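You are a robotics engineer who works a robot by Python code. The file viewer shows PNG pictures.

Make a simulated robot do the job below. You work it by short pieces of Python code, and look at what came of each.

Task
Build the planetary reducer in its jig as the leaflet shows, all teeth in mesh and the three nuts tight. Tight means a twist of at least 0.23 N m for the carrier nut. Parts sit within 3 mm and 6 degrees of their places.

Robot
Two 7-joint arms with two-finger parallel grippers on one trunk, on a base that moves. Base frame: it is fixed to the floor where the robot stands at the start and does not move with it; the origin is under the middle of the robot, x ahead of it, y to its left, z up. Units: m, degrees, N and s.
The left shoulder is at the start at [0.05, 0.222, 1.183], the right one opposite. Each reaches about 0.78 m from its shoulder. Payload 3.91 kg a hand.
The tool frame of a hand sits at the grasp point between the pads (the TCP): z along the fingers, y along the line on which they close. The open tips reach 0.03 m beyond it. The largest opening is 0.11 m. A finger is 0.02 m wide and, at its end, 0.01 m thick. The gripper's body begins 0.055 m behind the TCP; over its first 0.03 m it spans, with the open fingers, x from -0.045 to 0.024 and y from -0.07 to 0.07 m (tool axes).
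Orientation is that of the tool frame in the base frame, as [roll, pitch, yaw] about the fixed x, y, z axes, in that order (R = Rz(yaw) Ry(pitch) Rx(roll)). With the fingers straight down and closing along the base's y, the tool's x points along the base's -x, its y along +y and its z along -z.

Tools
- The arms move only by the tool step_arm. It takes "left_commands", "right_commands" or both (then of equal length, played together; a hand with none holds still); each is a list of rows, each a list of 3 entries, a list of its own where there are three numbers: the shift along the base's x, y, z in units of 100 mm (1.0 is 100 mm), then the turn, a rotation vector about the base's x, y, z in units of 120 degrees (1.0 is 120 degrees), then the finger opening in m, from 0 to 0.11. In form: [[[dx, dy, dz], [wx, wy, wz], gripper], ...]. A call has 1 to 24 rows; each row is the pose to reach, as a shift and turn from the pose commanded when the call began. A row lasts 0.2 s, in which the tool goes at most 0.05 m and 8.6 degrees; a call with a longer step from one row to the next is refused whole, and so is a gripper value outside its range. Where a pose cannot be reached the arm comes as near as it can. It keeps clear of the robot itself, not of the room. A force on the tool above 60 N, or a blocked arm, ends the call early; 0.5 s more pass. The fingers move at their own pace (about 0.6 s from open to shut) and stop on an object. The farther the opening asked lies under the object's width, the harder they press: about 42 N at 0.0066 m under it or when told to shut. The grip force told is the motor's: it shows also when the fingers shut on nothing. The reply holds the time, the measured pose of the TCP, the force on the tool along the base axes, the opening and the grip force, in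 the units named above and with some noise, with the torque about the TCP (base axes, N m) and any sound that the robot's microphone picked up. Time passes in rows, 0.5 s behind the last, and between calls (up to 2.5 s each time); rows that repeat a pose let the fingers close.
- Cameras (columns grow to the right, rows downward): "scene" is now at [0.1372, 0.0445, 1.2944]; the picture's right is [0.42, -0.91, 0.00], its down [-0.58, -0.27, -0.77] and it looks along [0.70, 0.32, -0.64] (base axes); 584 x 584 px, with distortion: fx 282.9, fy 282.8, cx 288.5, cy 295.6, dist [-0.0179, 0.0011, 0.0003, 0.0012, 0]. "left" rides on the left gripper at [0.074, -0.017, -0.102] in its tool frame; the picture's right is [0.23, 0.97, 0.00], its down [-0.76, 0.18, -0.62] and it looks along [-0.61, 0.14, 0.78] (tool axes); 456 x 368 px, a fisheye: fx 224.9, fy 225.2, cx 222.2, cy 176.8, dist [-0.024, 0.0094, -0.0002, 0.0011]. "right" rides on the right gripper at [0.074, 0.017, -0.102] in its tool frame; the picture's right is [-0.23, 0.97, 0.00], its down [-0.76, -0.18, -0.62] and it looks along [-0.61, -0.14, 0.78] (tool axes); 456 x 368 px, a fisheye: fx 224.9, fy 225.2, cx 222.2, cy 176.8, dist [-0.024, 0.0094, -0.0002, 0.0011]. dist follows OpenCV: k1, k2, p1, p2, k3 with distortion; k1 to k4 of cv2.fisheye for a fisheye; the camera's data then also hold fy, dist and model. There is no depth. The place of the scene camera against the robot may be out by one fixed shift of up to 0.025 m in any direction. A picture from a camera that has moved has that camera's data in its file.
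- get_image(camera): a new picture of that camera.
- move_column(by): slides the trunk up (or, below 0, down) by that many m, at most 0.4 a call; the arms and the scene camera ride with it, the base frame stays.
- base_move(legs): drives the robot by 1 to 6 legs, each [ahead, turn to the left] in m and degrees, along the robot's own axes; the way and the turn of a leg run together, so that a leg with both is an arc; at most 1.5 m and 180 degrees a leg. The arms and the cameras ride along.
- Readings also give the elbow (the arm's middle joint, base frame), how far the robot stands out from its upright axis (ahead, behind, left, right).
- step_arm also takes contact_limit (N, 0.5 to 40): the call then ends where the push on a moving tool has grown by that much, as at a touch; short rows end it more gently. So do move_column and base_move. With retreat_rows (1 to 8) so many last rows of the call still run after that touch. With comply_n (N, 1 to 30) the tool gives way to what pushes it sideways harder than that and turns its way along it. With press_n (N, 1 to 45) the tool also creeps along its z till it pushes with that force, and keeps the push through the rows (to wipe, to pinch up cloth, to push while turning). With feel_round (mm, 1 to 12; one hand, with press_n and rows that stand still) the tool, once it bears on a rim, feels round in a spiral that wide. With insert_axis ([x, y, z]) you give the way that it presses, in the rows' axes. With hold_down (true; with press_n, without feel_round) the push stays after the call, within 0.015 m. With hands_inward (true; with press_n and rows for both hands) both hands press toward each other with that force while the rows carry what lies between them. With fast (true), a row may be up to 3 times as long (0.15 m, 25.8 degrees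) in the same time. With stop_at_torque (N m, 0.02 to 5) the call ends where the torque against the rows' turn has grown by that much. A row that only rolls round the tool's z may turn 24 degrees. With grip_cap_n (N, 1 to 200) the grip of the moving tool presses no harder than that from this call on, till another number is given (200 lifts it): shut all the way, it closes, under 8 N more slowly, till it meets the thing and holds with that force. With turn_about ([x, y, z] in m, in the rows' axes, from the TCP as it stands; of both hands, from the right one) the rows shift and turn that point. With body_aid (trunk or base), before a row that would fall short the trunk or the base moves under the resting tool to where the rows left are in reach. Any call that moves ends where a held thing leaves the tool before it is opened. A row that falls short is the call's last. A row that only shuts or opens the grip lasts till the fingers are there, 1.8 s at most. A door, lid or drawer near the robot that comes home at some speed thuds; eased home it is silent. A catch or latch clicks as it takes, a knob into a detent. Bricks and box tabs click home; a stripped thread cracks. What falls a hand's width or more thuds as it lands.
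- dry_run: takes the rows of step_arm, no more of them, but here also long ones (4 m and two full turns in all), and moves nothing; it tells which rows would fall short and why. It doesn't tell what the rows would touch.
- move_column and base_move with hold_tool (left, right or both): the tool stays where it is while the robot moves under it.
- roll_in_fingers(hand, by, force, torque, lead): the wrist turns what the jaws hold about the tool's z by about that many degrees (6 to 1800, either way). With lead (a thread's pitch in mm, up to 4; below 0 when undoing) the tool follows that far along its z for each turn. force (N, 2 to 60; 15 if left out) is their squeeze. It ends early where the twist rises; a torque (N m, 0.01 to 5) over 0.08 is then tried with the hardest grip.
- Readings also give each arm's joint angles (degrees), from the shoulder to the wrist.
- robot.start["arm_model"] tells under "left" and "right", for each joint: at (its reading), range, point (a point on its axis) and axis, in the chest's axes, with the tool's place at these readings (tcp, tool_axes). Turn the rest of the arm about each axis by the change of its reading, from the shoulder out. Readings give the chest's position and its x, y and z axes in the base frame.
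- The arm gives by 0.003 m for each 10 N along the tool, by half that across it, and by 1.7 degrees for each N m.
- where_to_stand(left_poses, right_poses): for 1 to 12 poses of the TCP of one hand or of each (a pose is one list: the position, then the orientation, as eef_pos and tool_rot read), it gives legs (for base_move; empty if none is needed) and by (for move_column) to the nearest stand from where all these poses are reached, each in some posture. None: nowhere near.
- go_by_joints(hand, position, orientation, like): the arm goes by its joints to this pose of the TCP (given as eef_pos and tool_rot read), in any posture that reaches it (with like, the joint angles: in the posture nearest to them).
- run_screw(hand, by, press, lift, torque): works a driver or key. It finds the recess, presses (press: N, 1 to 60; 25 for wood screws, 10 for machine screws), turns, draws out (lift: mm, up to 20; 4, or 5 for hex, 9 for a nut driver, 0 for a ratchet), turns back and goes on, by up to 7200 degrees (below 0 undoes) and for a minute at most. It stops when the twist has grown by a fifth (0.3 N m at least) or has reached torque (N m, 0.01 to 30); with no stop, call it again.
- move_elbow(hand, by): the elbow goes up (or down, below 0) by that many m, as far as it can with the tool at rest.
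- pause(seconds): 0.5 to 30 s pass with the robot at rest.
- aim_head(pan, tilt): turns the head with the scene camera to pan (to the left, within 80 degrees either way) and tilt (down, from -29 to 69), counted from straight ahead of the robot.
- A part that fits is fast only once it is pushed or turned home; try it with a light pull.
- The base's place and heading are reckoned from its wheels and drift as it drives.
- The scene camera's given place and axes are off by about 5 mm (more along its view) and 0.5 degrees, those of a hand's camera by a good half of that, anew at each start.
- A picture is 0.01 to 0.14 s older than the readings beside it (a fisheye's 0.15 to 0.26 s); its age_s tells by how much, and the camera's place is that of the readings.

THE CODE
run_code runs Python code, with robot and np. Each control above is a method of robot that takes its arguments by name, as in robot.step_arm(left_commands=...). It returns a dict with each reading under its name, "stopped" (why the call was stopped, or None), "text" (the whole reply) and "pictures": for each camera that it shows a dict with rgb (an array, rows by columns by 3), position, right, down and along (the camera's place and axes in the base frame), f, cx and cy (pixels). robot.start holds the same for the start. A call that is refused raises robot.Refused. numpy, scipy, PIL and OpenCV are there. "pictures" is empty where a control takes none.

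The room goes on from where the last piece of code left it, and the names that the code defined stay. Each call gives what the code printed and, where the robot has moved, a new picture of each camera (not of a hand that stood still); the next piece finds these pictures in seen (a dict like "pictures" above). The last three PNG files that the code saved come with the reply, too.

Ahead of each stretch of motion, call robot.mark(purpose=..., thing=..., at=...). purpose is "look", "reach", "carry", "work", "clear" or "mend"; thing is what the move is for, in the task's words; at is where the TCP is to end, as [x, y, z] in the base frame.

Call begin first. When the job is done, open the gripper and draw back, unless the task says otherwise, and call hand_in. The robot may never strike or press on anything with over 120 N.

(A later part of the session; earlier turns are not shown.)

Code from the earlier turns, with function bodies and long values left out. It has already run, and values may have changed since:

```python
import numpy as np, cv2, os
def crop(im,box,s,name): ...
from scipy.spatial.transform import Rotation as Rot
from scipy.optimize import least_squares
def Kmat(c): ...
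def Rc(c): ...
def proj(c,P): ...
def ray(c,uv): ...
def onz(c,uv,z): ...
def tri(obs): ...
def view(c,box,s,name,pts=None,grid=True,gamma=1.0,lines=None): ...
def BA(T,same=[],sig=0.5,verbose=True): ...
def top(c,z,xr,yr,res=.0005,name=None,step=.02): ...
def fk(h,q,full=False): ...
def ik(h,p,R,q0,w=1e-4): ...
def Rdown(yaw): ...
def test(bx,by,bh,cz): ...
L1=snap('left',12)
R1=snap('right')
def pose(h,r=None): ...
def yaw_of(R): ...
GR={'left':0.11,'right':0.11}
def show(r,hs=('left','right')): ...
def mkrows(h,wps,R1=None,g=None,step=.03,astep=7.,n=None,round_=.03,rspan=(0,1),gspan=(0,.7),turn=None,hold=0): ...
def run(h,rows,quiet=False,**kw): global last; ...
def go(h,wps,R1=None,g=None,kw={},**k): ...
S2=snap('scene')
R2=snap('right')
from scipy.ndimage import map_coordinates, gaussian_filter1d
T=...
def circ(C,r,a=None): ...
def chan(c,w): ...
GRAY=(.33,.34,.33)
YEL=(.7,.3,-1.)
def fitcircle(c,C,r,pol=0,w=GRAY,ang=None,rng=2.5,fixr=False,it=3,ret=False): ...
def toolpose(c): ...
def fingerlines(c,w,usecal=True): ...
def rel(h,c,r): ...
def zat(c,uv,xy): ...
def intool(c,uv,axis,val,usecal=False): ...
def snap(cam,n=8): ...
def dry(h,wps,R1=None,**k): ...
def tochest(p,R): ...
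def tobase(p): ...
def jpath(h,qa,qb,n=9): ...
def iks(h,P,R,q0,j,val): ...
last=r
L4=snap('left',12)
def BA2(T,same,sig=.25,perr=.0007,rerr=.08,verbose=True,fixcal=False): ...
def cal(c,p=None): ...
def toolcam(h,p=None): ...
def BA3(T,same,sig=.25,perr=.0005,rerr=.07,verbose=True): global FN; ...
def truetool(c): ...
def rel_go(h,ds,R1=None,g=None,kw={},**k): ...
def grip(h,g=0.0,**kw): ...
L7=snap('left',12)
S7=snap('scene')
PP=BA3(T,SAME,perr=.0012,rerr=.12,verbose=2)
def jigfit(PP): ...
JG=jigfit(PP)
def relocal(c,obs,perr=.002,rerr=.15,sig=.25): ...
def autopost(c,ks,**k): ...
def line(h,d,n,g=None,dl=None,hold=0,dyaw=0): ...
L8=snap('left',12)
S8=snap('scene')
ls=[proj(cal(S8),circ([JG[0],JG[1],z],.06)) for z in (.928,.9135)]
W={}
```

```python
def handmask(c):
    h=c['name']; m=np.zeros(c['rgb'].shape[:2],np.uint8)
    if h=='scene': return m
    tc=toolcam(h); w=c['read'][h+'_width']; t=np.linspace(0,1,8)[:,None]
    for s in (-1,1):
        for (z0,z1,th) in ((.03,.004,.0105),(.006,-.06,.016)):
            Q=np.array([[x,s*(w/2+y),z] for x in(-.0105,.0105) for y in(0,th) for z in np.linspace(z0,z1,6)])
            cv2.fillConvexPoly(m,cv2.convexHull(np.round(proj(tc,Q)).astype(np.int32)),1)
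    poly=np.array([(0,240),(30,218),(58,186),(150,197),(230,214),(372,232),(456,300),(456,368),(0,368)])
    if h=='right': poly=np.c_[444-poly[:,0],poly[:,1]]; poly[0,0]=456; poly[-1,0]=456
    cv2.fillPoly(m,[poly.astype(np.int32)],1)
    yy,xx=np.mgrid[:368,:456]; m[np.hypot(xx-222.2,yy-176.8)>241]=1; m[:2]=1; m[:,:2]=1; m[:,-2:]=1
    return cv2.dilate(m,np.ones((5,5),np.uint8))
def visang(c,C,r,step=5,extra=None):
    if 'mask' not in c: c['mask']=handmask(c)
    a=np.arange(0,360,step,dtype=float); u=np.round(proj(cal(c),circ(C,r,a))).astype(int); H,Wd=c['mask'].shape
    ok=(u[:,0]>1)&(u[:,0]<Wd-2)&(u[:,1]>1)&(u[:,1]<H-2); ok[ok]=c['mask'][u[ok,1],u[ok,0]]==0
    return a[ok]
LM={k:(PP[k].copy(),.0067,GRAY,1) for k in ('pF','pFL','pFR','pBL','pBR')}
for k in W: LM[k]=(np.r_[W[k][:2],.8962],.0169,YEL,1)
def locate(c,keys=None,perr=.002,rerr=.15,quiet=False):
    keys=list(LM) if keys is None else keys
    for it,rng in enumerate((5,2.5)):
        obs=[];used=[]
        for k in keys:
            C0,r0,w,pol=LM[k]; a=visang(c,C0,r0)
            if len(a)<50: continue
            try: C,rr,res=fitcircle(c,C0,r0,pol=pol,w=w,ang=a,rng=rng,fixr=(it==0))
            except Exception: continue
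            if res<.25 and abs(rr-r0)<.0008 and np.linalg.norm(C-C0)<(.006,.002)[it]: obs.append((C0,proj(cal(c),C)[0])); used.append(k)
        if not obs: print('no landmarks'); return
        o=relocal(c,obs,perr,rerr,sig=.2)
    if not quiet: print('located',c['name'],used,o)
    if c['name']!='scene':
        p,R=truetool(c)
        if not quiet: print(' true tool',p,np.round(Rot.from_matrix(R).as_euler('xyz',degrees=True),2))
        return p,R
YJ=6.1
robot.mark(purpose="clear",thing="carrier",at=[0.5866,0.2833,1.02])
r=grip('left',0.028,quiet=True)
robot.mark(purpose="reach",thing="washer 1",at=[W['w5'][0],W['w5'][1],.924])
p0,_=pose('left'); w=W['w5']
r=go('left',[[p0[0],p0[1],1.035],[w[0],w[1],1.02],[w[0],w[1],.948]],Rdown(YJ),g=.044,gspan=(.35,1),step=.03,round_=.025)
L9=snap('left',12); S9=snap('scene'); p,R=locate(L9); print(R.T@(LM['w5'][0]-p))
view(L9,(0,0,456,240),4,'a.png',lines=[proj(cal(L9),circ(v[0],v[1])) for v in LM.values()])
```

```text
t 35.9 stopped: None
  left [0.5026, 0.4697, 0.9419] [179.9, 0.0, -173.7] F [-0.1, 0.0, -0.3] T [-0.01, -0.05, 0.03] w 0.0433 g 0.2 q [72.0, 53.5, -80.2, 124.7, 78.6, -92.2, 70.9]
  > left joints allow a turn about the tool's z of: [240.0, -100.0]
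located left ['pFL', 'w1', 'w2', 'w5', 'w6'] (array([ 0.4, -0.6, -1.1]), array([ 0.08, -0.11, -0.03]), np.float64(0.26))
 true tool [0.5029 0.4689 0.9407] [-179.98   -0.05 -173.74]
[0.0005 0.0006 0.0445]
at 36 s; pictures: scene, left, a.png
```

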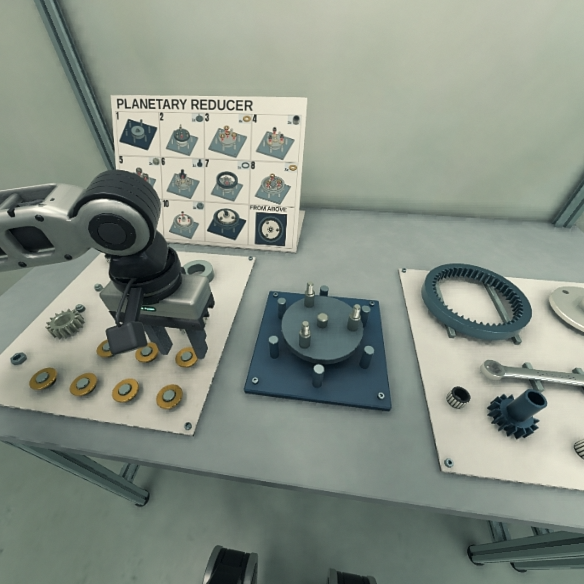

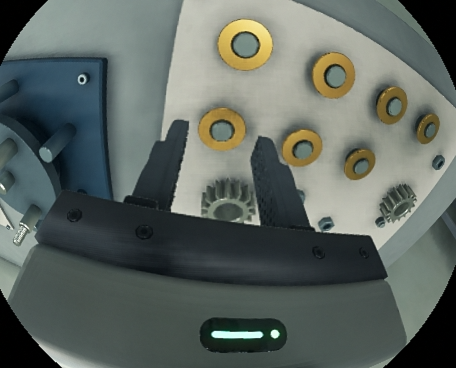

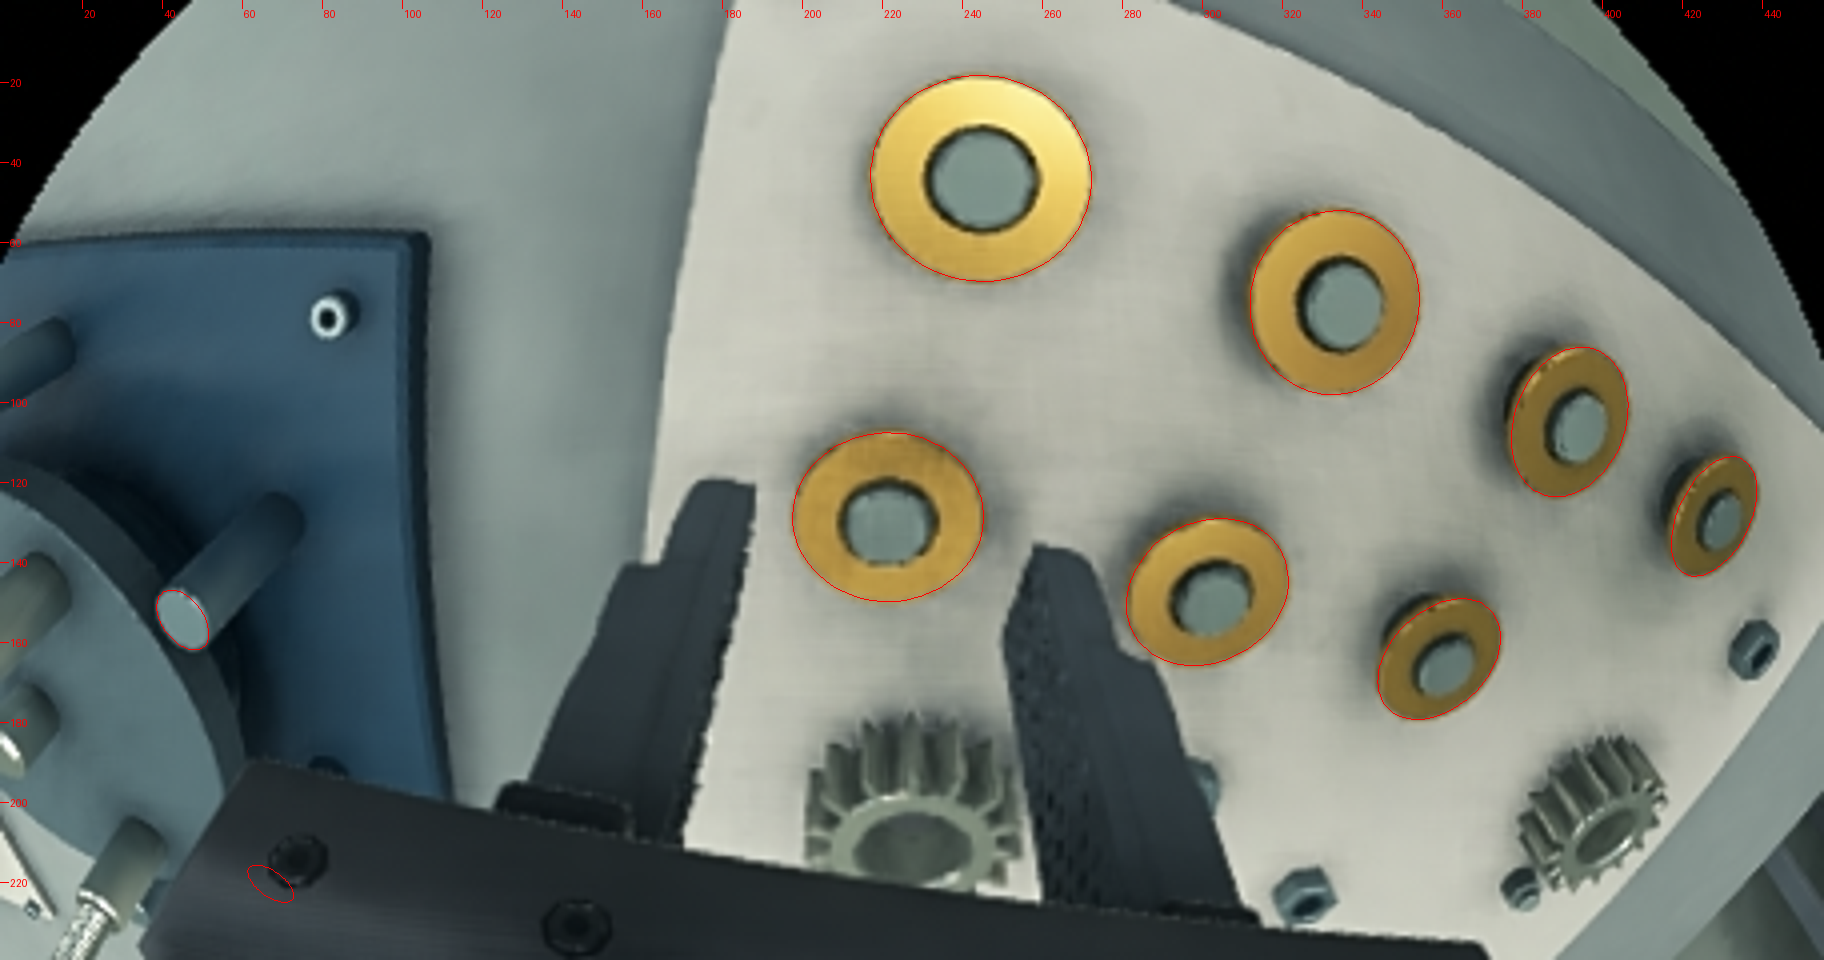

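```python
CMD={h:pose(h) for h in ('left','right')}
def run(h,rows,quiet=False,**kw):
    global last
    r=robot.step_arm(**{h+'_commands':rows},**kw); last=r; GR[h]=rows[-1][2]
    if r['stopped'] or any(k in kw for k in('press_n','comply_n','turn_about')): CMD[h]=pose(h)
    else: CMD[h]=(CMD[h][0]+np.array(rows[-1][0])/10,Rot.from_rotvec(np.radians(np.array(rows[-1][1])*120)).as_matrix()@CMD[h][1])
    if not quiet: show(r,(h,)); print('   meas-cmd',np.round((pose(h)[0]-CMD[h][0])*1000,1))
    return r
def show(r,hs=('left','right')):
    print('t',r.get('clock'),'stopped:',r['stopped'])
    for h in hs:
        print(' ',h,r[h+'_eef_pos'],r[h+'_tool_rot'],'F',r[h+'_ft_force'],'T',r[h+'_wrist_torque'],'w',r[h+'_width'],'g',r[h+'_gripper_force'],'q',np.round(r[h+'_joint angles']).astype(int).tolist())
    known=('clock','left_','right_','trunk','robot x','stands','chest','head','left joints','right joints','stopped in')
    for l in r['text'].split('\n'):
        if not l.startswith(known): print('  >',l)
_pose=pose
def mkrows_c(h,*a,**k):
    global pose
    pose=lambda hh,r=None: CMD[hh]
    try: return mkrows(h,*a,**k)
    finally: pose=_pose
def go(h,wps,R1=None,g=None,kw={},**k): return run(h,mkrows_c(h,wps,R1,g,**k),**kw)
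def rel_go(h,ds,R1=None,g=None,kw={},**k): return go(h,[CMD[h][0]+np.array(d) for d in ds],R1,g,kw,**k)
def dry(h,wps,R1=None,**k): return robot.dry_run(**{h+'_commands':mkrows_c(h,wps,R1,**k)})['text']
JC=np.array([JG[0],JG[1]]); ZD=.9262
def pin(a,z=0.,r=.045): return np.array([JC[0]+r*np.cos(np.radians(a+YJ)),JC[1]+r*np.sin(np.radians(a+YJ)),z])
d=LM['w5'][0]+[0,0,.027]-p
r=run('left',line('left',[0,0,d[2]],3,dl=[d[0],d[1],0]))
r=grip('left',.030)
L10=snap('left',12); p,R=locate(L10,[k for k in LM if k!='w5'])
def heldwasher(c,z0=.027):
    p,R=truetool(c); out=[]
    for z in (z0-.002,z0+.002):
        C0=p+R@[0,0,z]; C,rr,res=fitcircle(c,C0,.0169,pol=1,w=YEL,ang=visang(c,C0,.0169,3),rng=4); out.append(np.r_[C,rr,res])
    a,b=out; t=(.0169-a[3])/(b[3]-a[3]); o=a+(b-a)*t
    print(' washer in tool',np.round(R.T@(o[:3]-p)*1000,2),'res',round(o[4],2)); return o[:3]
heldwasher(L10); print(R.T@(LM['w5'][0]-p))
view(L10,(160,90,300,200),8,'a.png')
```

```text
t 36.9 stopped: None
  left [0.5016, 0.4703, 0.9254] [179.9, 0.1, -173.7] F [-0.3, 0.5, 0.1] T [-0.01, 0.02, 0.01] w 0.0433 g 0.1 q [70, 54, -81, 124, 76, -90, 70]
   meas-cmd [-0.4  0.1  1. ]
t 37.7 stopped: None
  left [0.5015, 0.4704, 0.9253] [179.9, 0.1, -173.7] F [0.3, 0.7, -0.3] T [0.02, -0.02, -0.03] w 0.0332 g 16.9 q [70, 54, -81, 124, 76, -90, 70]
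   meas-cmd [-0.5  0.2  0.9]
located left ['w2', 'w6'] (array([ 1.3,  0.1, -3.1]), array([ 0.07, -0.07,  0.09]), np.float64(0.12))
 true tool [0.5028 0.4703 0.9221] [ 179.92    0.03 -173.82]
 washer in tool [ 1.8  -0.11 24.08] res 0.14
[ 0.0006 -0.0009  0.0259]
at 38 s; pictures: scene, left, a.png
```

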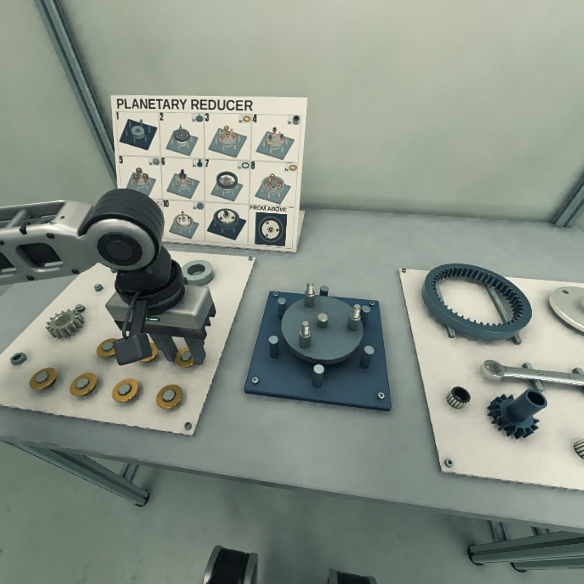

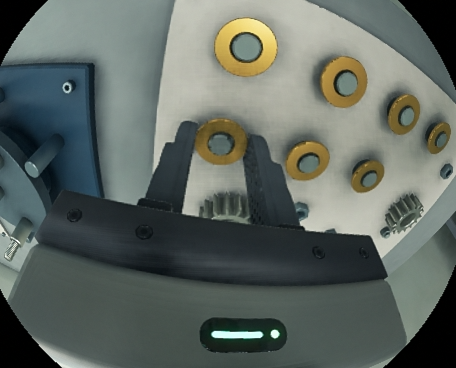

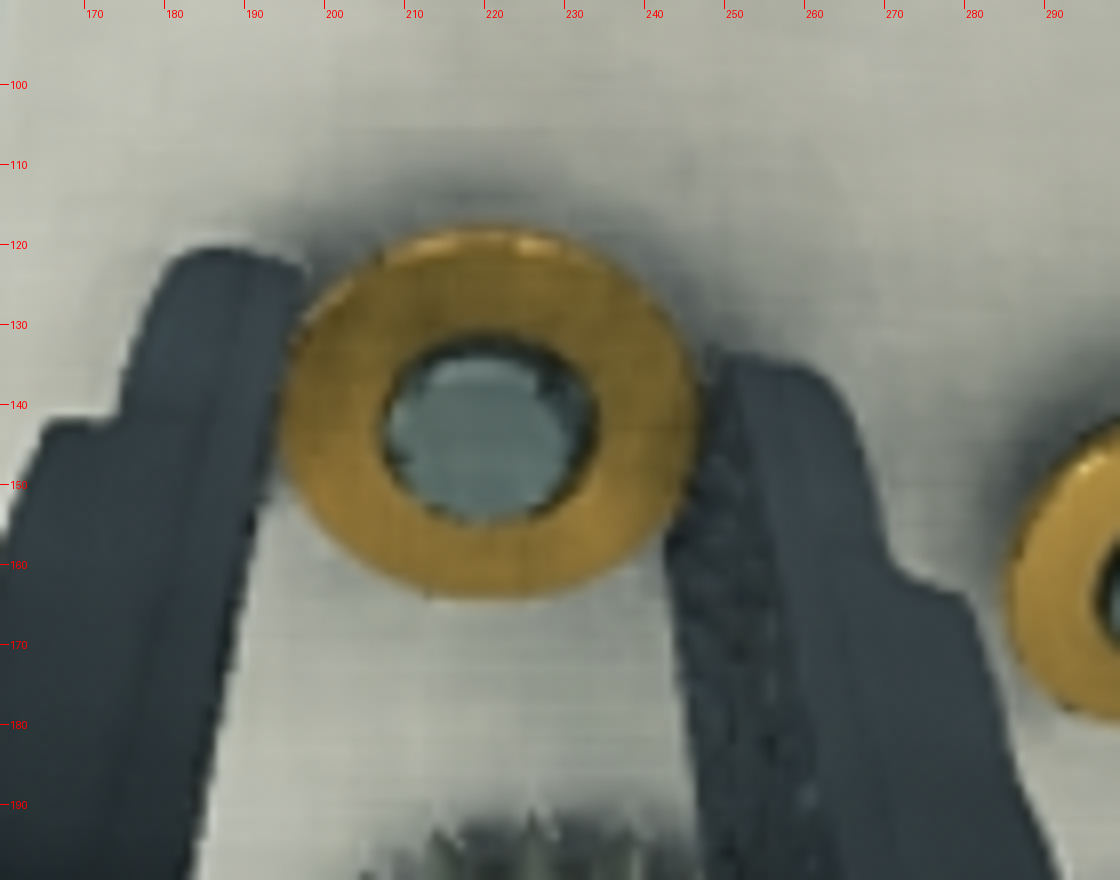

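```python
def silh(cc,C,r,hh,a):
    """silhouette points of an upright cylinder: top at C[2], height hh"""
    P=circ(C,r,a); n=np.c_[np.cos(np.radians(a)),np.sin(np.radians(a))]
    near=((cc['position'][:2]-P[:,:2])*n).sum(1)>0; P[near,2]-=hh; return P
def edges(c,C,r,hh,w,pol,rng,a=None,step=5):
    cc=cal(c); a=visang(c,C,r,step) if a is None else np.array(a,float)
    if len(a)<3: return None
    key=('ch',tuple(w))
    if key not in c:
        from scipy.ndimage import spline_filter
        c[key]=spline_filter(chan(c,w),3)
    P=silh(cc,C,r,hh,a); u=proj(cc,P); N=np.c_[np.cos(np.radians(a)),np.sin(np.radians(a)),0*a]; Tn=np.c_[-N[:,1],N[:,0],0*a]
    t=proj(cc,P+Tn*.0002)-u; t/=np.linalg.norm(t,axis=1)[:,None]; n=np.c_[t[:,1],-t[:,0]]; n*=np.sign((n*(proj(cc,P+N*.0005)-u)).sum(1))[:,None]
    s=np.arange(-rng-1,rng+1.01,.1); X=u[:,None,:]+s[None,:,None]*n[:,None,:]
    pr=map_coordinates(c[key],[X[...,1],X[...,0]],order=3,mode='nearest',prefilter=False); g=-gaussian_filter1d(pr,4,axis=1,order=1)
    g=np.abs(g) if pol==0 else g*pol
    g[:,:10]=0;g[:,-10:]=0; j=g.argmax(1); st=g.max(1); ok=(j>10)&(j<len(s)-11)&(st>max(.35*np.median(st),.25))
    if ok.sum()<3: return None
    return a[ok],(u+s[j][:,None]*n)[ok],n[ok]
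def eres(cc,C,r,hh,E): return ((proj(cc,silh(cc,C,r,hh,E[0]))-E[1])*E[2]).sum(1)
WR,WH=.0167,.0015
def setW(keys):
    for k in keys: LM[k]=(np.r_[W[k][:2],.8962+WH/2],WR,WH,YEL,1)
LM={k:(PP[k].copy(),.0067,0.,GRAY,1) for k in ('pF','pFL','pFR','pBL','pBR')}; setW(W)
def locate(c,keys=None,perr=.002,rerr=.15,quiet=False,draw=None,excl=()):
    keys=[k for k in (LM if keys is None else keys) if k not in excl]; c['err']=np.zeros(6)
    for it,rng in enumerate((5,2.5,1.5)):
        Es={k:edges(c,*LM[k],rng) for k in keys}; Es={k:e for k,e in Es.items() if e is not None and len(e[0])>=20}
        if it==2:
            cc=cal(c); Es={k:e for k,e in Es.items() if np.median(np.abs(eres(cc,*LM[k][:3],e)))<.5}
        if not Es: print('no landmarks'); return
        def f(x):
            d=dict(c); d['err']=x[:6]; cc=cal(d)
            return np.concatenate([x[:3]/perr,x[3:6]/np.radians(rerr),x[6:8]/.0003]+[(eres(cc,*LM[k][:3],e)+1000*x[6+(LM[k][3] is YEL)])/.6 for k,e in Es.items()])
        s=least_squares(f,np.r_[c['err'],0,0],x_scale=.001,loss='cauchy',f_scale=1.); 
        def f2(x):
            v=f(x); v[8:]=np.sign(v[8:])*np.sqrt(.3*np.log1p(v[8:]**2/.3)); return v
        s=least_squares(f2,s.x,x_scale=.001); c['err']=s.x[:6]
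    cc=cal(c)
    if not quiet: print('located',c['name'],{k:round(float(np.median(np.abs(eres(cc,*LM[k][:3],e)))),2) for k,e in Es.items()},np.round(s.x[:3]*1000,1),np.round(np.degrees(s.x[3:6]),2),np.round(s.x[6:]*1000,2))
    if c['name']!='scene':
        p,R=truetool(c)
        if not quiet: print(' true tool',p,np.round(Rot.from_matrix(R).as_euler('xyz',degrees=True),2))
        return p,R
def fitcyl(cs,C,r,hh,w,pol,free='xyz',rng=4,a=None,pz=None,step=4):
    """fit an upright cylinder in one or more pictures; free: letters of x y z r h"""
    x=np.r_[C,r,hh].astype(float); idx=['xyzrh'.index(k) for k in free]; z0=x[2]
    for it in range(3):
        Es=[(cal(c),edges(c,x[:3],x[3],x[4],w,pol,rng,a=a,step=step)) for c in cs]; Es=[e for e in Es if e[1] is not None]
        def f(v):
            y=x.copy(); y[idx]=v; o=np.concatenate([eres(cc,y[:3],y[3],y[4],E) for cc,E in Es])
            return o if pz is None else np.r_[o,(y[2]-z0)/pz*.5]
        s=least_squares(f,x[idx],x_scale=.001,loss='cauchy',f_scale=.3); x[idx]=s.x; rng=max(1.3,rng*.55)
    return x,round(float(np.median(np.abs(s.fun))),2),len(s.fun)
for c in (L9,L4,L7,L1): locate(c)
for k in W: print(k,fitcyl([L9,L7,L1]+([L4] if k in('w5','w6','w7') else []),*LM[k],free='xyzrh',rng=2))
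p,R=locate(L10,excl=['w5']); x,res,n=fitcyl([L10],*LM['w5']); print(x,res,R.T@(x[:3]-p))
```

```text
located left {'pFL': 0.2, 'w1': 0.1, 'w2': 0.11, 'w3': 0.2, 'w4': 0.21, 'w5': 0.1, 'w6': 0.1, 'w7': 0.11} [ 0.5 -0.6 -0.8] [ 0.11 -0.08  0.02] [0.15 0.08]
 true tool [0.503  0.4688 0.9409] [ 179.98   -0.09 -173.76]
located left {'w4': 0.1, 'w5': 0.1, 'w6': 0.1, 'w7': 0.1} [-0.6  1.5 -0. ] [ 0.01 -0.07  0.14] [ 0.   -0.08]
 true tool [0.5204 0.7004 1.0697] [ 179.87   -0.22 -173.85]
located left {'pF': 0.28, 'pFL': 0.16, 'pFR': 0.18, 'pBR': 0.49, 'w1': 0.24, 'w2': 0.22, 'w5': 0.13, 'w6': 0.19, 'w7': 0.19} [ 1.7 -1.  -1.4] [0.2  0.   0.09] [-0.16  0.14]
 true tool [0.5855 0.2816 0.9883] [ 179.79   -0.01 -173.76]
Traceback (most recent call last):
  File "code35", line 29, in locate
    Es={k:edges(c,*LM[k],rng) for k in keys}; Es={k:e for k,e in Es.items() if e is not None and len(e[0])>=20}
          ~~~~~^^^^^^^^^^^^^^
  File "code35", line 7, in edges
    cc=cal(c); a=visang(c,C,r,step) if a is None else np.array(a,float)
                 ~~~~~~^^^^^^^^^^^^
  File "code33", line 16, in visang
    if 'mask' not in c: c['mask']=handmask(c)
                                  ~~~~~~~~^^^
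  File "code33", line 5, in handmask
    tc=toolcam(h); w=c['read'][h+'_width']; t=np.linspace(0,1,8)[:,None]
                     ~~~~~~~~~^^^^^^^^^^^^
KeyError: 'left_width'
at 38 s; pictures: none, as the robot has not moved
```

```python
L1['read']['left_width']=.1102; R1['read']['right_width']=.1097; R2['read']['right_width']=.1097
locate(L1)
for k in W: print(k,fitcyl([L9,L7,L1]+([L4] if k in('w5','w6','w7') else []),*LM[k],free='xyzrh',rng=2))
p,R=locate(L10,excl=['w5']); x,res,n=fitcyl([L10],*LM['w5']); print(x,res,R.T@(x[:3]-p))
```

```text
located left {'pF': 0.09, 'pFL': 0.09, 'pBL': 0.19, 'pBR': 0.39, 'w1': 0.1, 'w2': 0.1, 'w3': 0.1, 'w4': 0.1, 'w5': 0.1, 'w6': 0.1, 'w7': 0.1} [ 0.5  0.4 -1. ] [ 0.03 -0.07 -0.03] [ 0.08 -0.09]
 true tool [0.4046 0.667  1.1522] [ 179.93    0.08 -174.52]
w1 (array([0.4405, 0.4628, 0.8973, 0.0167, 0.0021]), 0.1, 244)
w2 (array([0.4337, 0.5266, 0.8973, 0.0165, 0.0021]), 0.1, 209)
w3 (array([0.4268, 0.5903, 0.8974, 0.0165, 0.0026]), 0.1, 180)
w4 (array([0.4199, 0.6542, 0.8976, 0.0165, 0.0029]), 0.1, 180)
w5 (array([0.5023, 0.4694, 0.8973, 0.0165, 0.0022]), 0.1, 360)
w6 (array([0.4954, 0.5331, 0.8975, 0.0164, 0.0025]), 0.1, 336)
w7 (array([0.4886, 0.5969, 0.8973, 0.0165, 0.0024]), 0.1, 334)
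located left {'pFL': 0.4, 'w1': 0.2, 'w2': 0.11, 'w3': 0.31, 'w4': 0.3, 'w6': 0.2, 'w7': 0.2} [ 1.2  0.1 -2.2] [ 0.14 -0.14  0.04] [0.36 0.16]
 true tool [0.5026 0.4701 0.923 ] [-179.98   -0.02 -173.82]
[0.5016 0.4699 0.8981 0.0167 0.0015] 0.11 [ 0.001  -0.0001  0.0249]
at 38 s; pictures: none, as the robot has not moved
```

```python
WR,WH=.0165,.0024
for k in W: LM[k]=(np.r_[W[k][:2],.8974],WR,WH,YEL,1)
def held_w(c,z0=.0255,quiet=False):
    p,R=truetool(c); x,res,n=fitcyl([c],p+R@[0,0,z0],WR,WH,YEL,1,pz=.002)
    if not quiet: print(' washer top',x[:3],'in tool',np.round(R.T@(x[:3]-p)*1000,2),res,n)
    return x[:3]
locate(L10,excl=['w5']); held_w(L10); del LM['w5']
BJ=np.array([.0007,-.0014,-.0019])
t=np.r_[JC,.981]-BJ
robot.mark(purpose="carry",thing="washer 1 onto the centre pin",at=[t[0],t[1],.959])
p0=CMD['left'][0]
r=go('left',[[p0[0],p0[1],1.02],[t[0],t[1],1.025],t],None,step=.03,round_=.025)
L11=snap('left',12); S11=snap('scene'); p,R=locate(L11); wc=held_w(L11)
view(L11,(100,0,360,220),6,'a.png',gamma=.8,lines=[proj(cal(L11),circ(pin(a,ZD+.044),.004)) for a in(30,150,270)]+[proj(cal(L11),circ(pin(a,ZD),.008)) for a in(30,150,270)]+[proj(cal(L11),circ(np.r_[JC,ZD],.0605))])
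view(S9,(265,270,380,380),10,'b.png',gamma=.7)
```

```text
located left {'pFL': 0.4, 'w1': 0.4, 'w2': 0.11, 'w3': 0.2, 'w4': 0.15, 'w6': 0.2, 'w7': 0.1} [ 1.1  0.  -2.3] [ 0.06 -0.12  0.04] [0.36 0.14]
 true tool [0.5026 0.4701 0.923 ] [ 179.98    0.06 -173.81]
 washer top [0.5017 0.47   0.8984] in tool [ 0.98 -0.08 24.54] 0.1 60
t 40.9 stopped: None
  left [0.5847, 0.2832, 0.9847] [179.9, 0.1, -173.7] F [-0.1, -0.5, 0.3] T [-0.02, 0.0, -0.01] w 0.0332 g 16.1 q [81, 13, -81, 93, 81, -98, 80]
   meas-cmd [-0.5 -0.1  1.8]
located left {'pF': 0.3, 'pFL': 0.2, 'pFR': 0.19, 'pBR': 0.1, 'w1': 0.1, 'w6': 0.1, 'w7': 0.11} [ 0.7 -0.5 -1.1] [ 0.19 -0.11  0.11] [-0.13  0.07]
 true tool [0.5852 0.2824 0.9834] [ 179.96   -0.08 -173.85]
 washer top [0.5843 0.2823 0.9589] in tool [ 0.84 -0.01 24.51] 0.1 60
at 41 s; pictures: scene, left, a.png, b.png
```

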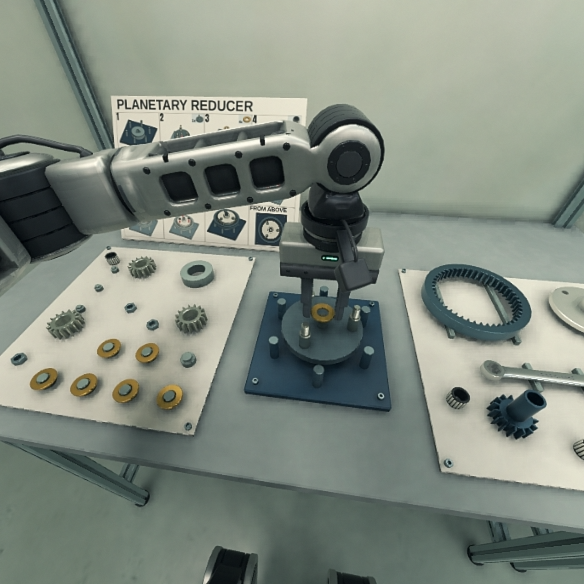

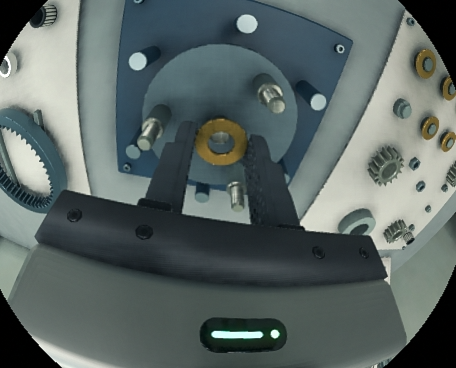

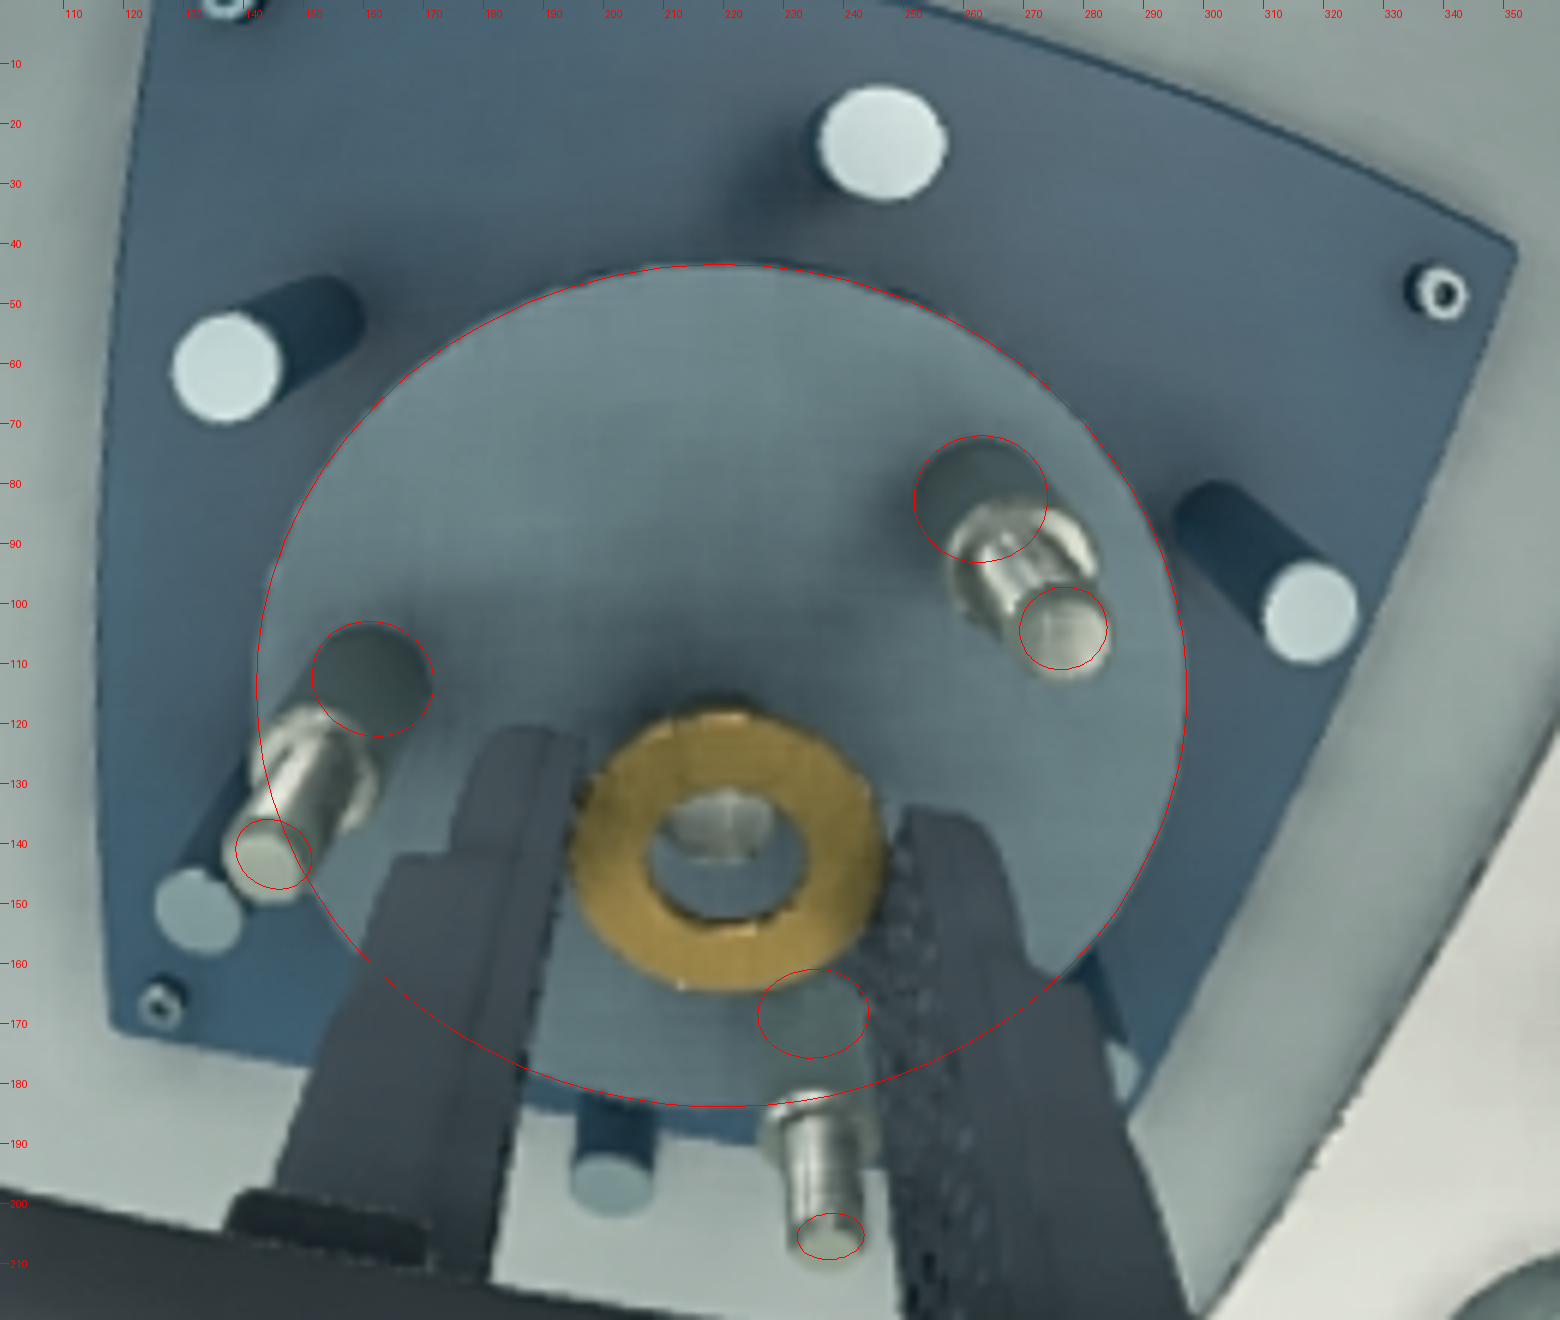

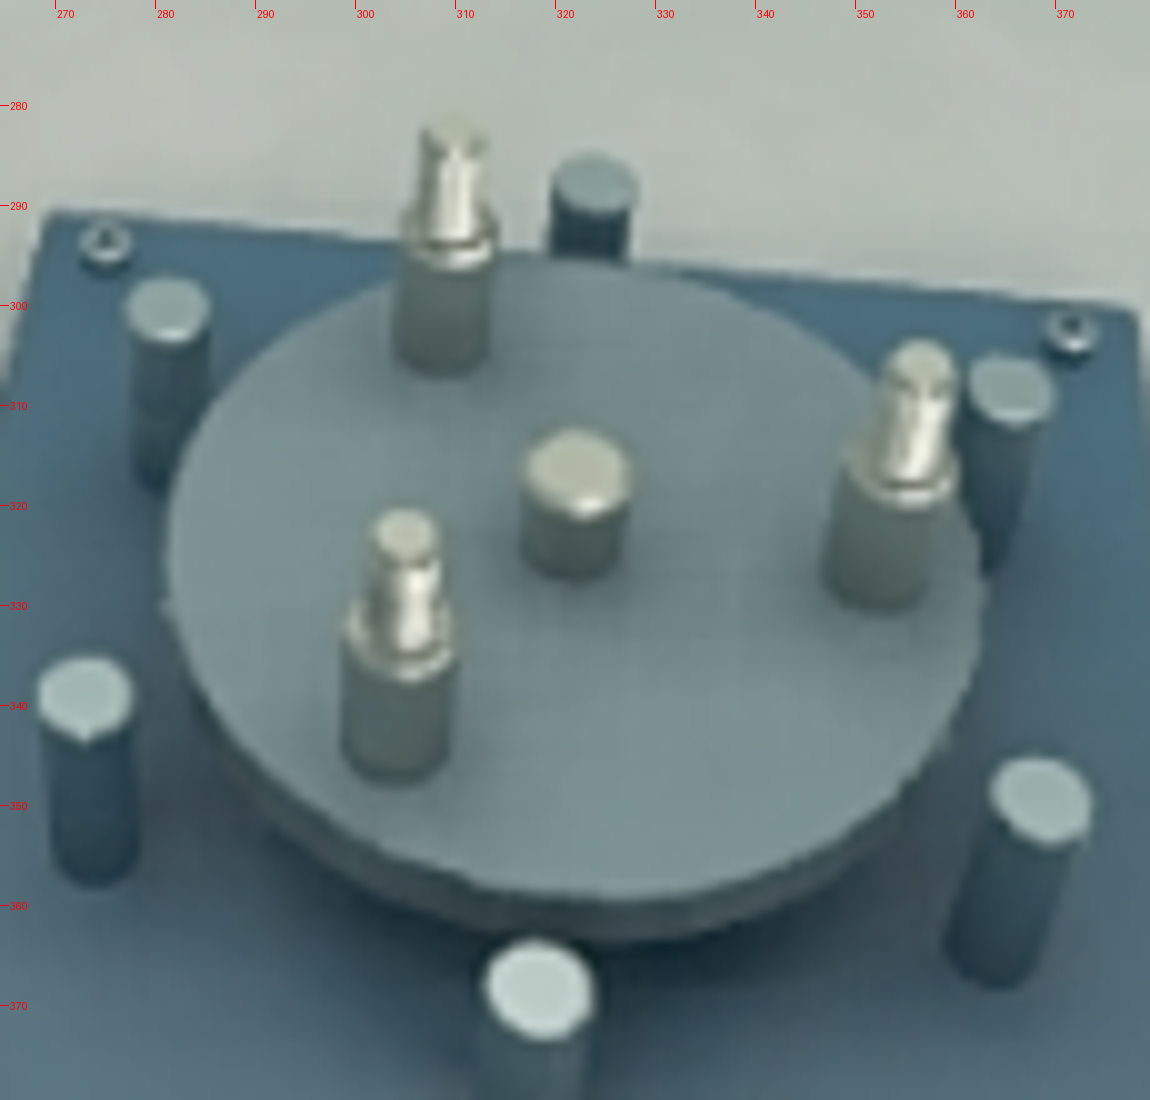

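```python
locate(S11,['pF','pFL','pFR','pBL','w1','w2','w3','w4','w6','w7'],perr=.0007,rerr=.05)
x,res,n=fitcyl([L11,S11],wc,WR,WH,YEL,1); print(x,res,n,R.T@(x[:3]-p))
print(fitcyl([S11],x[:3],WR,WH,YEL,1,free='xy'),fitcyl([L11],x[:3],WR,WH,YEL,1,free='xyr'))
print('hole',fitcyl([L11],x[:3],.0085,0,YEL,-1,free='xyr'))
locate(S9,['pF','pFL','pFR','pBL','pBR','w1','w2','w3','w4'],perr=.0007,rerr=.05)
print('disc',fitcyl([L11,S9],np.r_[JC,ZD],.0605,0,GRAY,1,free='xyzr',rng=2,a=np.r_[75:130:3,230:290:3,30:45:3,315:330:3]))
for a in (30,150,270): 
    aa=np.degrees(np.arctan2(*(cal(L11)['position']-pin(a))[[1,0]]))+np.arange(-80,81,8.)
    print(a,pin(a,ZD),fitcyl([L11],pin(a,ZD),.008,0,GRAY,-1,free='xy',rng=2,a=aa))
```

```text
located scene {'pF': 0.2, 'pFL': 0.1, 'pFR': 0.1, 'pBL': 0.1, 'w1': 0.1, 'w2': 0.1, 'w3': 0.1, 'w4': 0.15, 'w6': 0.1, 'w7': 0.1} [ 0.4  0.1 -0.1] [-0.02 -0.01  0.01] [ 0.06 -0.03]
[0.5852 0.2826 0.957  0.0165 0.0024] 0.2 150 [-0.      0.0002  0.0263]
(array([0.5849, 0.2827, 0.957 , 0.0165, 0.0024]), 0.1, 90) (array([0.5853, 0.2826, 0.957 , 0.0168, 0.0024]), 0.1, 59)
hole (array([0.5848, 0.2824, 0.957 , 0.0084, 0.    ]), 0.1, 90)
located scene {'pF': 0.1, 'pFL': 0.1, 'pFR': 0.1, 'pBL': 0.2, 'pBR': 0.2, 'w1': 0.1, 'w2': 0.1, 'w3': 0.1, 'w4': 0.1} [0.1 0.2 0. ] [ 0.01  0.   -0.01] [ 0.03 -0.01]
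disc (array([0.587 , 0.2818, 0.9254, 0.0609, 0.    ]), 0.18, 89)
30 [0.6223 0.3084 0.9262] (array([0.6218, 0.3099, 0.9262, 0.008 , 0.    ]), 0.26, 8)
150 [0.5448 0.3001 0.9262] (array([0.5451, 0.3002, 0.9262, 0.008 , 0.    ]), 0.09, 17)
270 [0.5907 0.2371 0.9262] (array([0.5912, 0.2369, 0.9262, 0.008 , 0.    ]), 0.1, 21)
at 41 s; pictures: none, as the robot has not moved
```

```python
JC=np.array([.5863,.2818]); ZD=.9258
r=run('left',line('left',[0,0,-.0265],7,dl=[.0013,-.0008,0]),contact_limit=6)
L12=snap('left',8); p,R=locate(L12)
def held_w(c,z0=.026,quiet=False):
    p,R=truetool(c); x,res,n=fitcyl([c],p+R@[0,0,z0],WR+.0002,WH,YEL,1,free='xyr')
    if not quiet: print(' washer top',x[:4],'in tool',np.round(R.T@(x[:3]-p)*1000,2),res,n)
    return x[:3]
held_w(L12,.0263); view(L12,(160,90,300,200),8,'a.png')
```

```text
t 43.2 stopped: stopped in row 7 (left hand): the force on the tool changed by as much as was asked; the commanded pose now lies on the row's line, as far along as the tool got
  left [0.5875, 0.2829, 0.9573] [179.9, 0.1, -173.7] F [-0.5, -0.1, 0.2] T [0.01, 0.04, -0.02] w 0.0332 g 17.0 q [79, 13, -84, 92, 79, -94, 79]
   meas-cmd [0. 0. 0.]
located left {'pF': 0.31, 'pFL': 0.4, 'pFR': 0.21, 'pBR': 0.15, 'w6': 0.1} [ 0.  -1.1 -1.1] [ 0.24 -0.07  0.12] [-0.26  0.01]
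 true tool [0.5872 0.2815 0.9559] [ 179.94   -0.14 -173.84]
 washer top [0.5873 0.2819 0.9296 0.0168] in tool [-0.27  0.28 26.3 ] 0.1 55
at 43 s; pictures: scene, left, a.png
```

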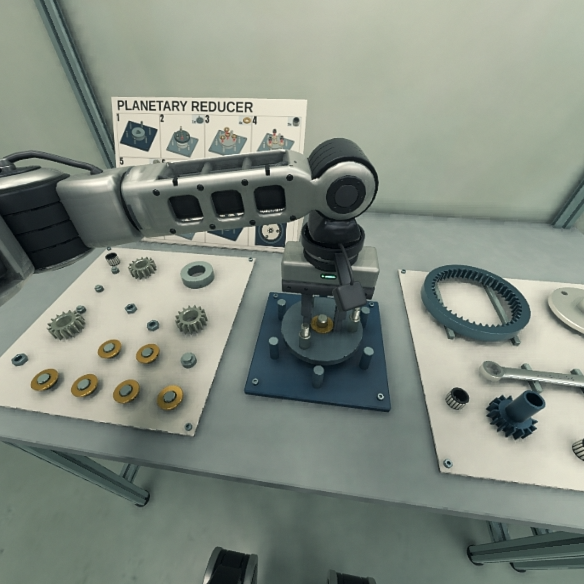

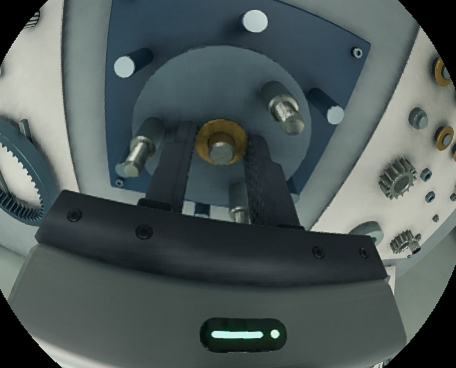

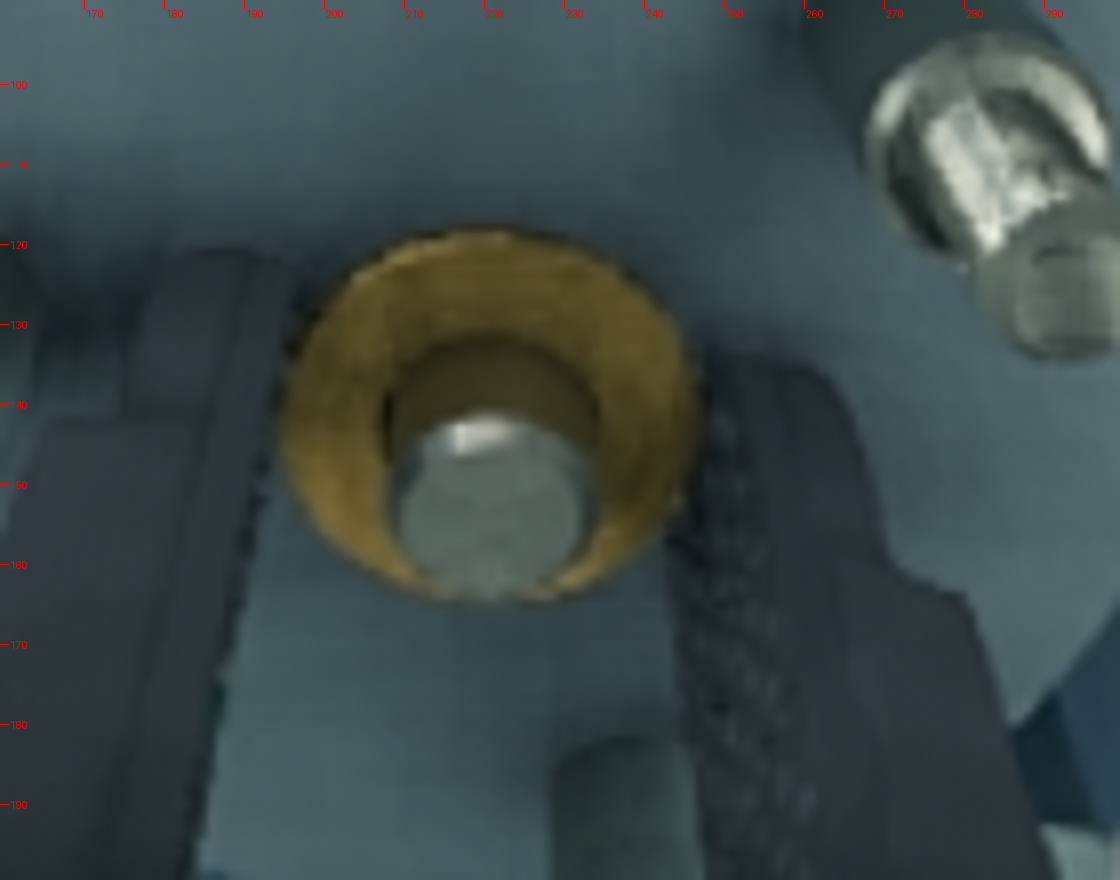

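```python
BM=np.array([.0006,-.0004,-.0012])
def fetch_washer(k,label,yaw=YJ,zup=1.035):
    p0=CMD['left'][0]; w=LM[k][0]
    robot.mark(purpose="reach",thing=label,at=[w[0],w[1],.924])
    go('left',[[p0[0],p0[1],zup],[w[0],w[1],1.01],[w[0]-BM[0],w[1]-BM[1],.944]],Rdown(yaw),g=.044,gspan=(.35,1),step=.032,round_=.025,rspan=(.2,.9))
    c=snap('left',10); p,R=locate(c); x,res,n=fitcyl([c],*LM[k],free='xy'); d=x[:3]+[0,0,.0262]-p; print('to go',d*1000,res,n)
    assert np.hypot(*d[:2])<.004 and res<.3
    run('left',line('left',[0,0,d[2]],3,dl=[d[0],d[1],0]),quiet=True)
    r=grip('left',.030); assert .032<r['left_width']<.0345
    del LM[k]
def to_pin(a,label,z=1.007,yaw=None,zc=1.035):
    t=pin(a,z)-BJ; p0=CMD['left'][0]
    robot.mark(purpose="carry",thing=label,at=[t[0],t[1],.958])
    go('left',[[p0[0],p0[1],1.02],[t[0],t[1],zc],t],None if yaw is None else Rdown(yaw),step=.032,round_=.025,rspan=(.15,.9))
    c=snap('left',10); p,R=locate(c); wc=held_w(c); d=pin(a,wc[2])-wc; print('off',d*1000)
    view(c,(100,0,360,220),5,'a.png',gamma=.8,lines=[proj(cal(c),circ(pin(b,ZD+.045),.0035)) for b in(30,150,270)]+[proj(cal(c),circ(wc,WR))])
    return c,p,d
robot.mark(purpose="clear",thing="washer 1",at=[0.587,0.283,1.02])
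grip('left',.039,quiet=True)
fetch_washer('w1','washer 2')
c,p,d=to_pin(150,'washer 2 onto the near-left planet pin')
```

```text
t 47.0 stopped: None
  left [0.4407, 0.4625, 0.9448] [-180.0, 0.1, -173.8] F [-0.6, 1.2, 0.9] T [0.0, 0.03, -0.01] w 0.0442 g 0.0 q [74, 58, -85, 138, 78, -91, 80]
   meas-cmd [ 0.8 -0.8  0.8]
located left {'pF': 0.25, 'pBR': 0.32, 'w1': 0.1, 'w2': 0.2, 'w3': 0.1, 'w4': 0.1, 'w7': 0.1} [ 0.  -0.9  2.9] [-0.02 -0.14  0.04] [0.23 0.03]
 true tool [0.4408 0.4613 0.9478] [-179.92    0.13 -173.92]
to go [ -0.1928   1.5301 -24.1679] 0.11 90
t 49.0 stopped: None
  left [0.4407, 0.4644, 0.9196] [179.9, 0.0, -174.3] F [0.0, -0.1, -0.8] T [-0.01, 0.02, 0.01] w 0.033 g 20.4 q [70, 58, -87, 137, 73, -88, 79]
   meas-cmd [ 1.  -0.4 -0.2]
t 51.8 stopped: None
  left [0.543, 0.2997, 1.0085] [179.9, 0.0, -174.3] F [1.0, 0.2, -0.6] T [-0.01, 0.04, 0.0] w 0.0328 g 20.1 q [86, 18, -82, 105, 88, -98, 87]
   meas-cmd [-1.5 -1.7 -0.4]
located left {'pF': 0.19, 'pFL': 0.11, 'pFR': 0.11, 'pBR': 0.2, 'w2': 0.1, 'w3': 0.2, 'w6': 0.1, 'w7': 0.19} [ 0.8 -0.3 -0.4] [ 0.11 -0.11  0.03] [-0.04  0.05]
 true tool [0.5437 0.2992 1.0079] [ 179.99   -0.09 -174.39]
 washer top [0.547  0.3004 0.9819 0.0174] in tool [-3.41  0.88 25.99] 0.12 54
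off [-1.81   -0.3487  0.    ]
at 52 s; pictures: scene, left, a.png
```

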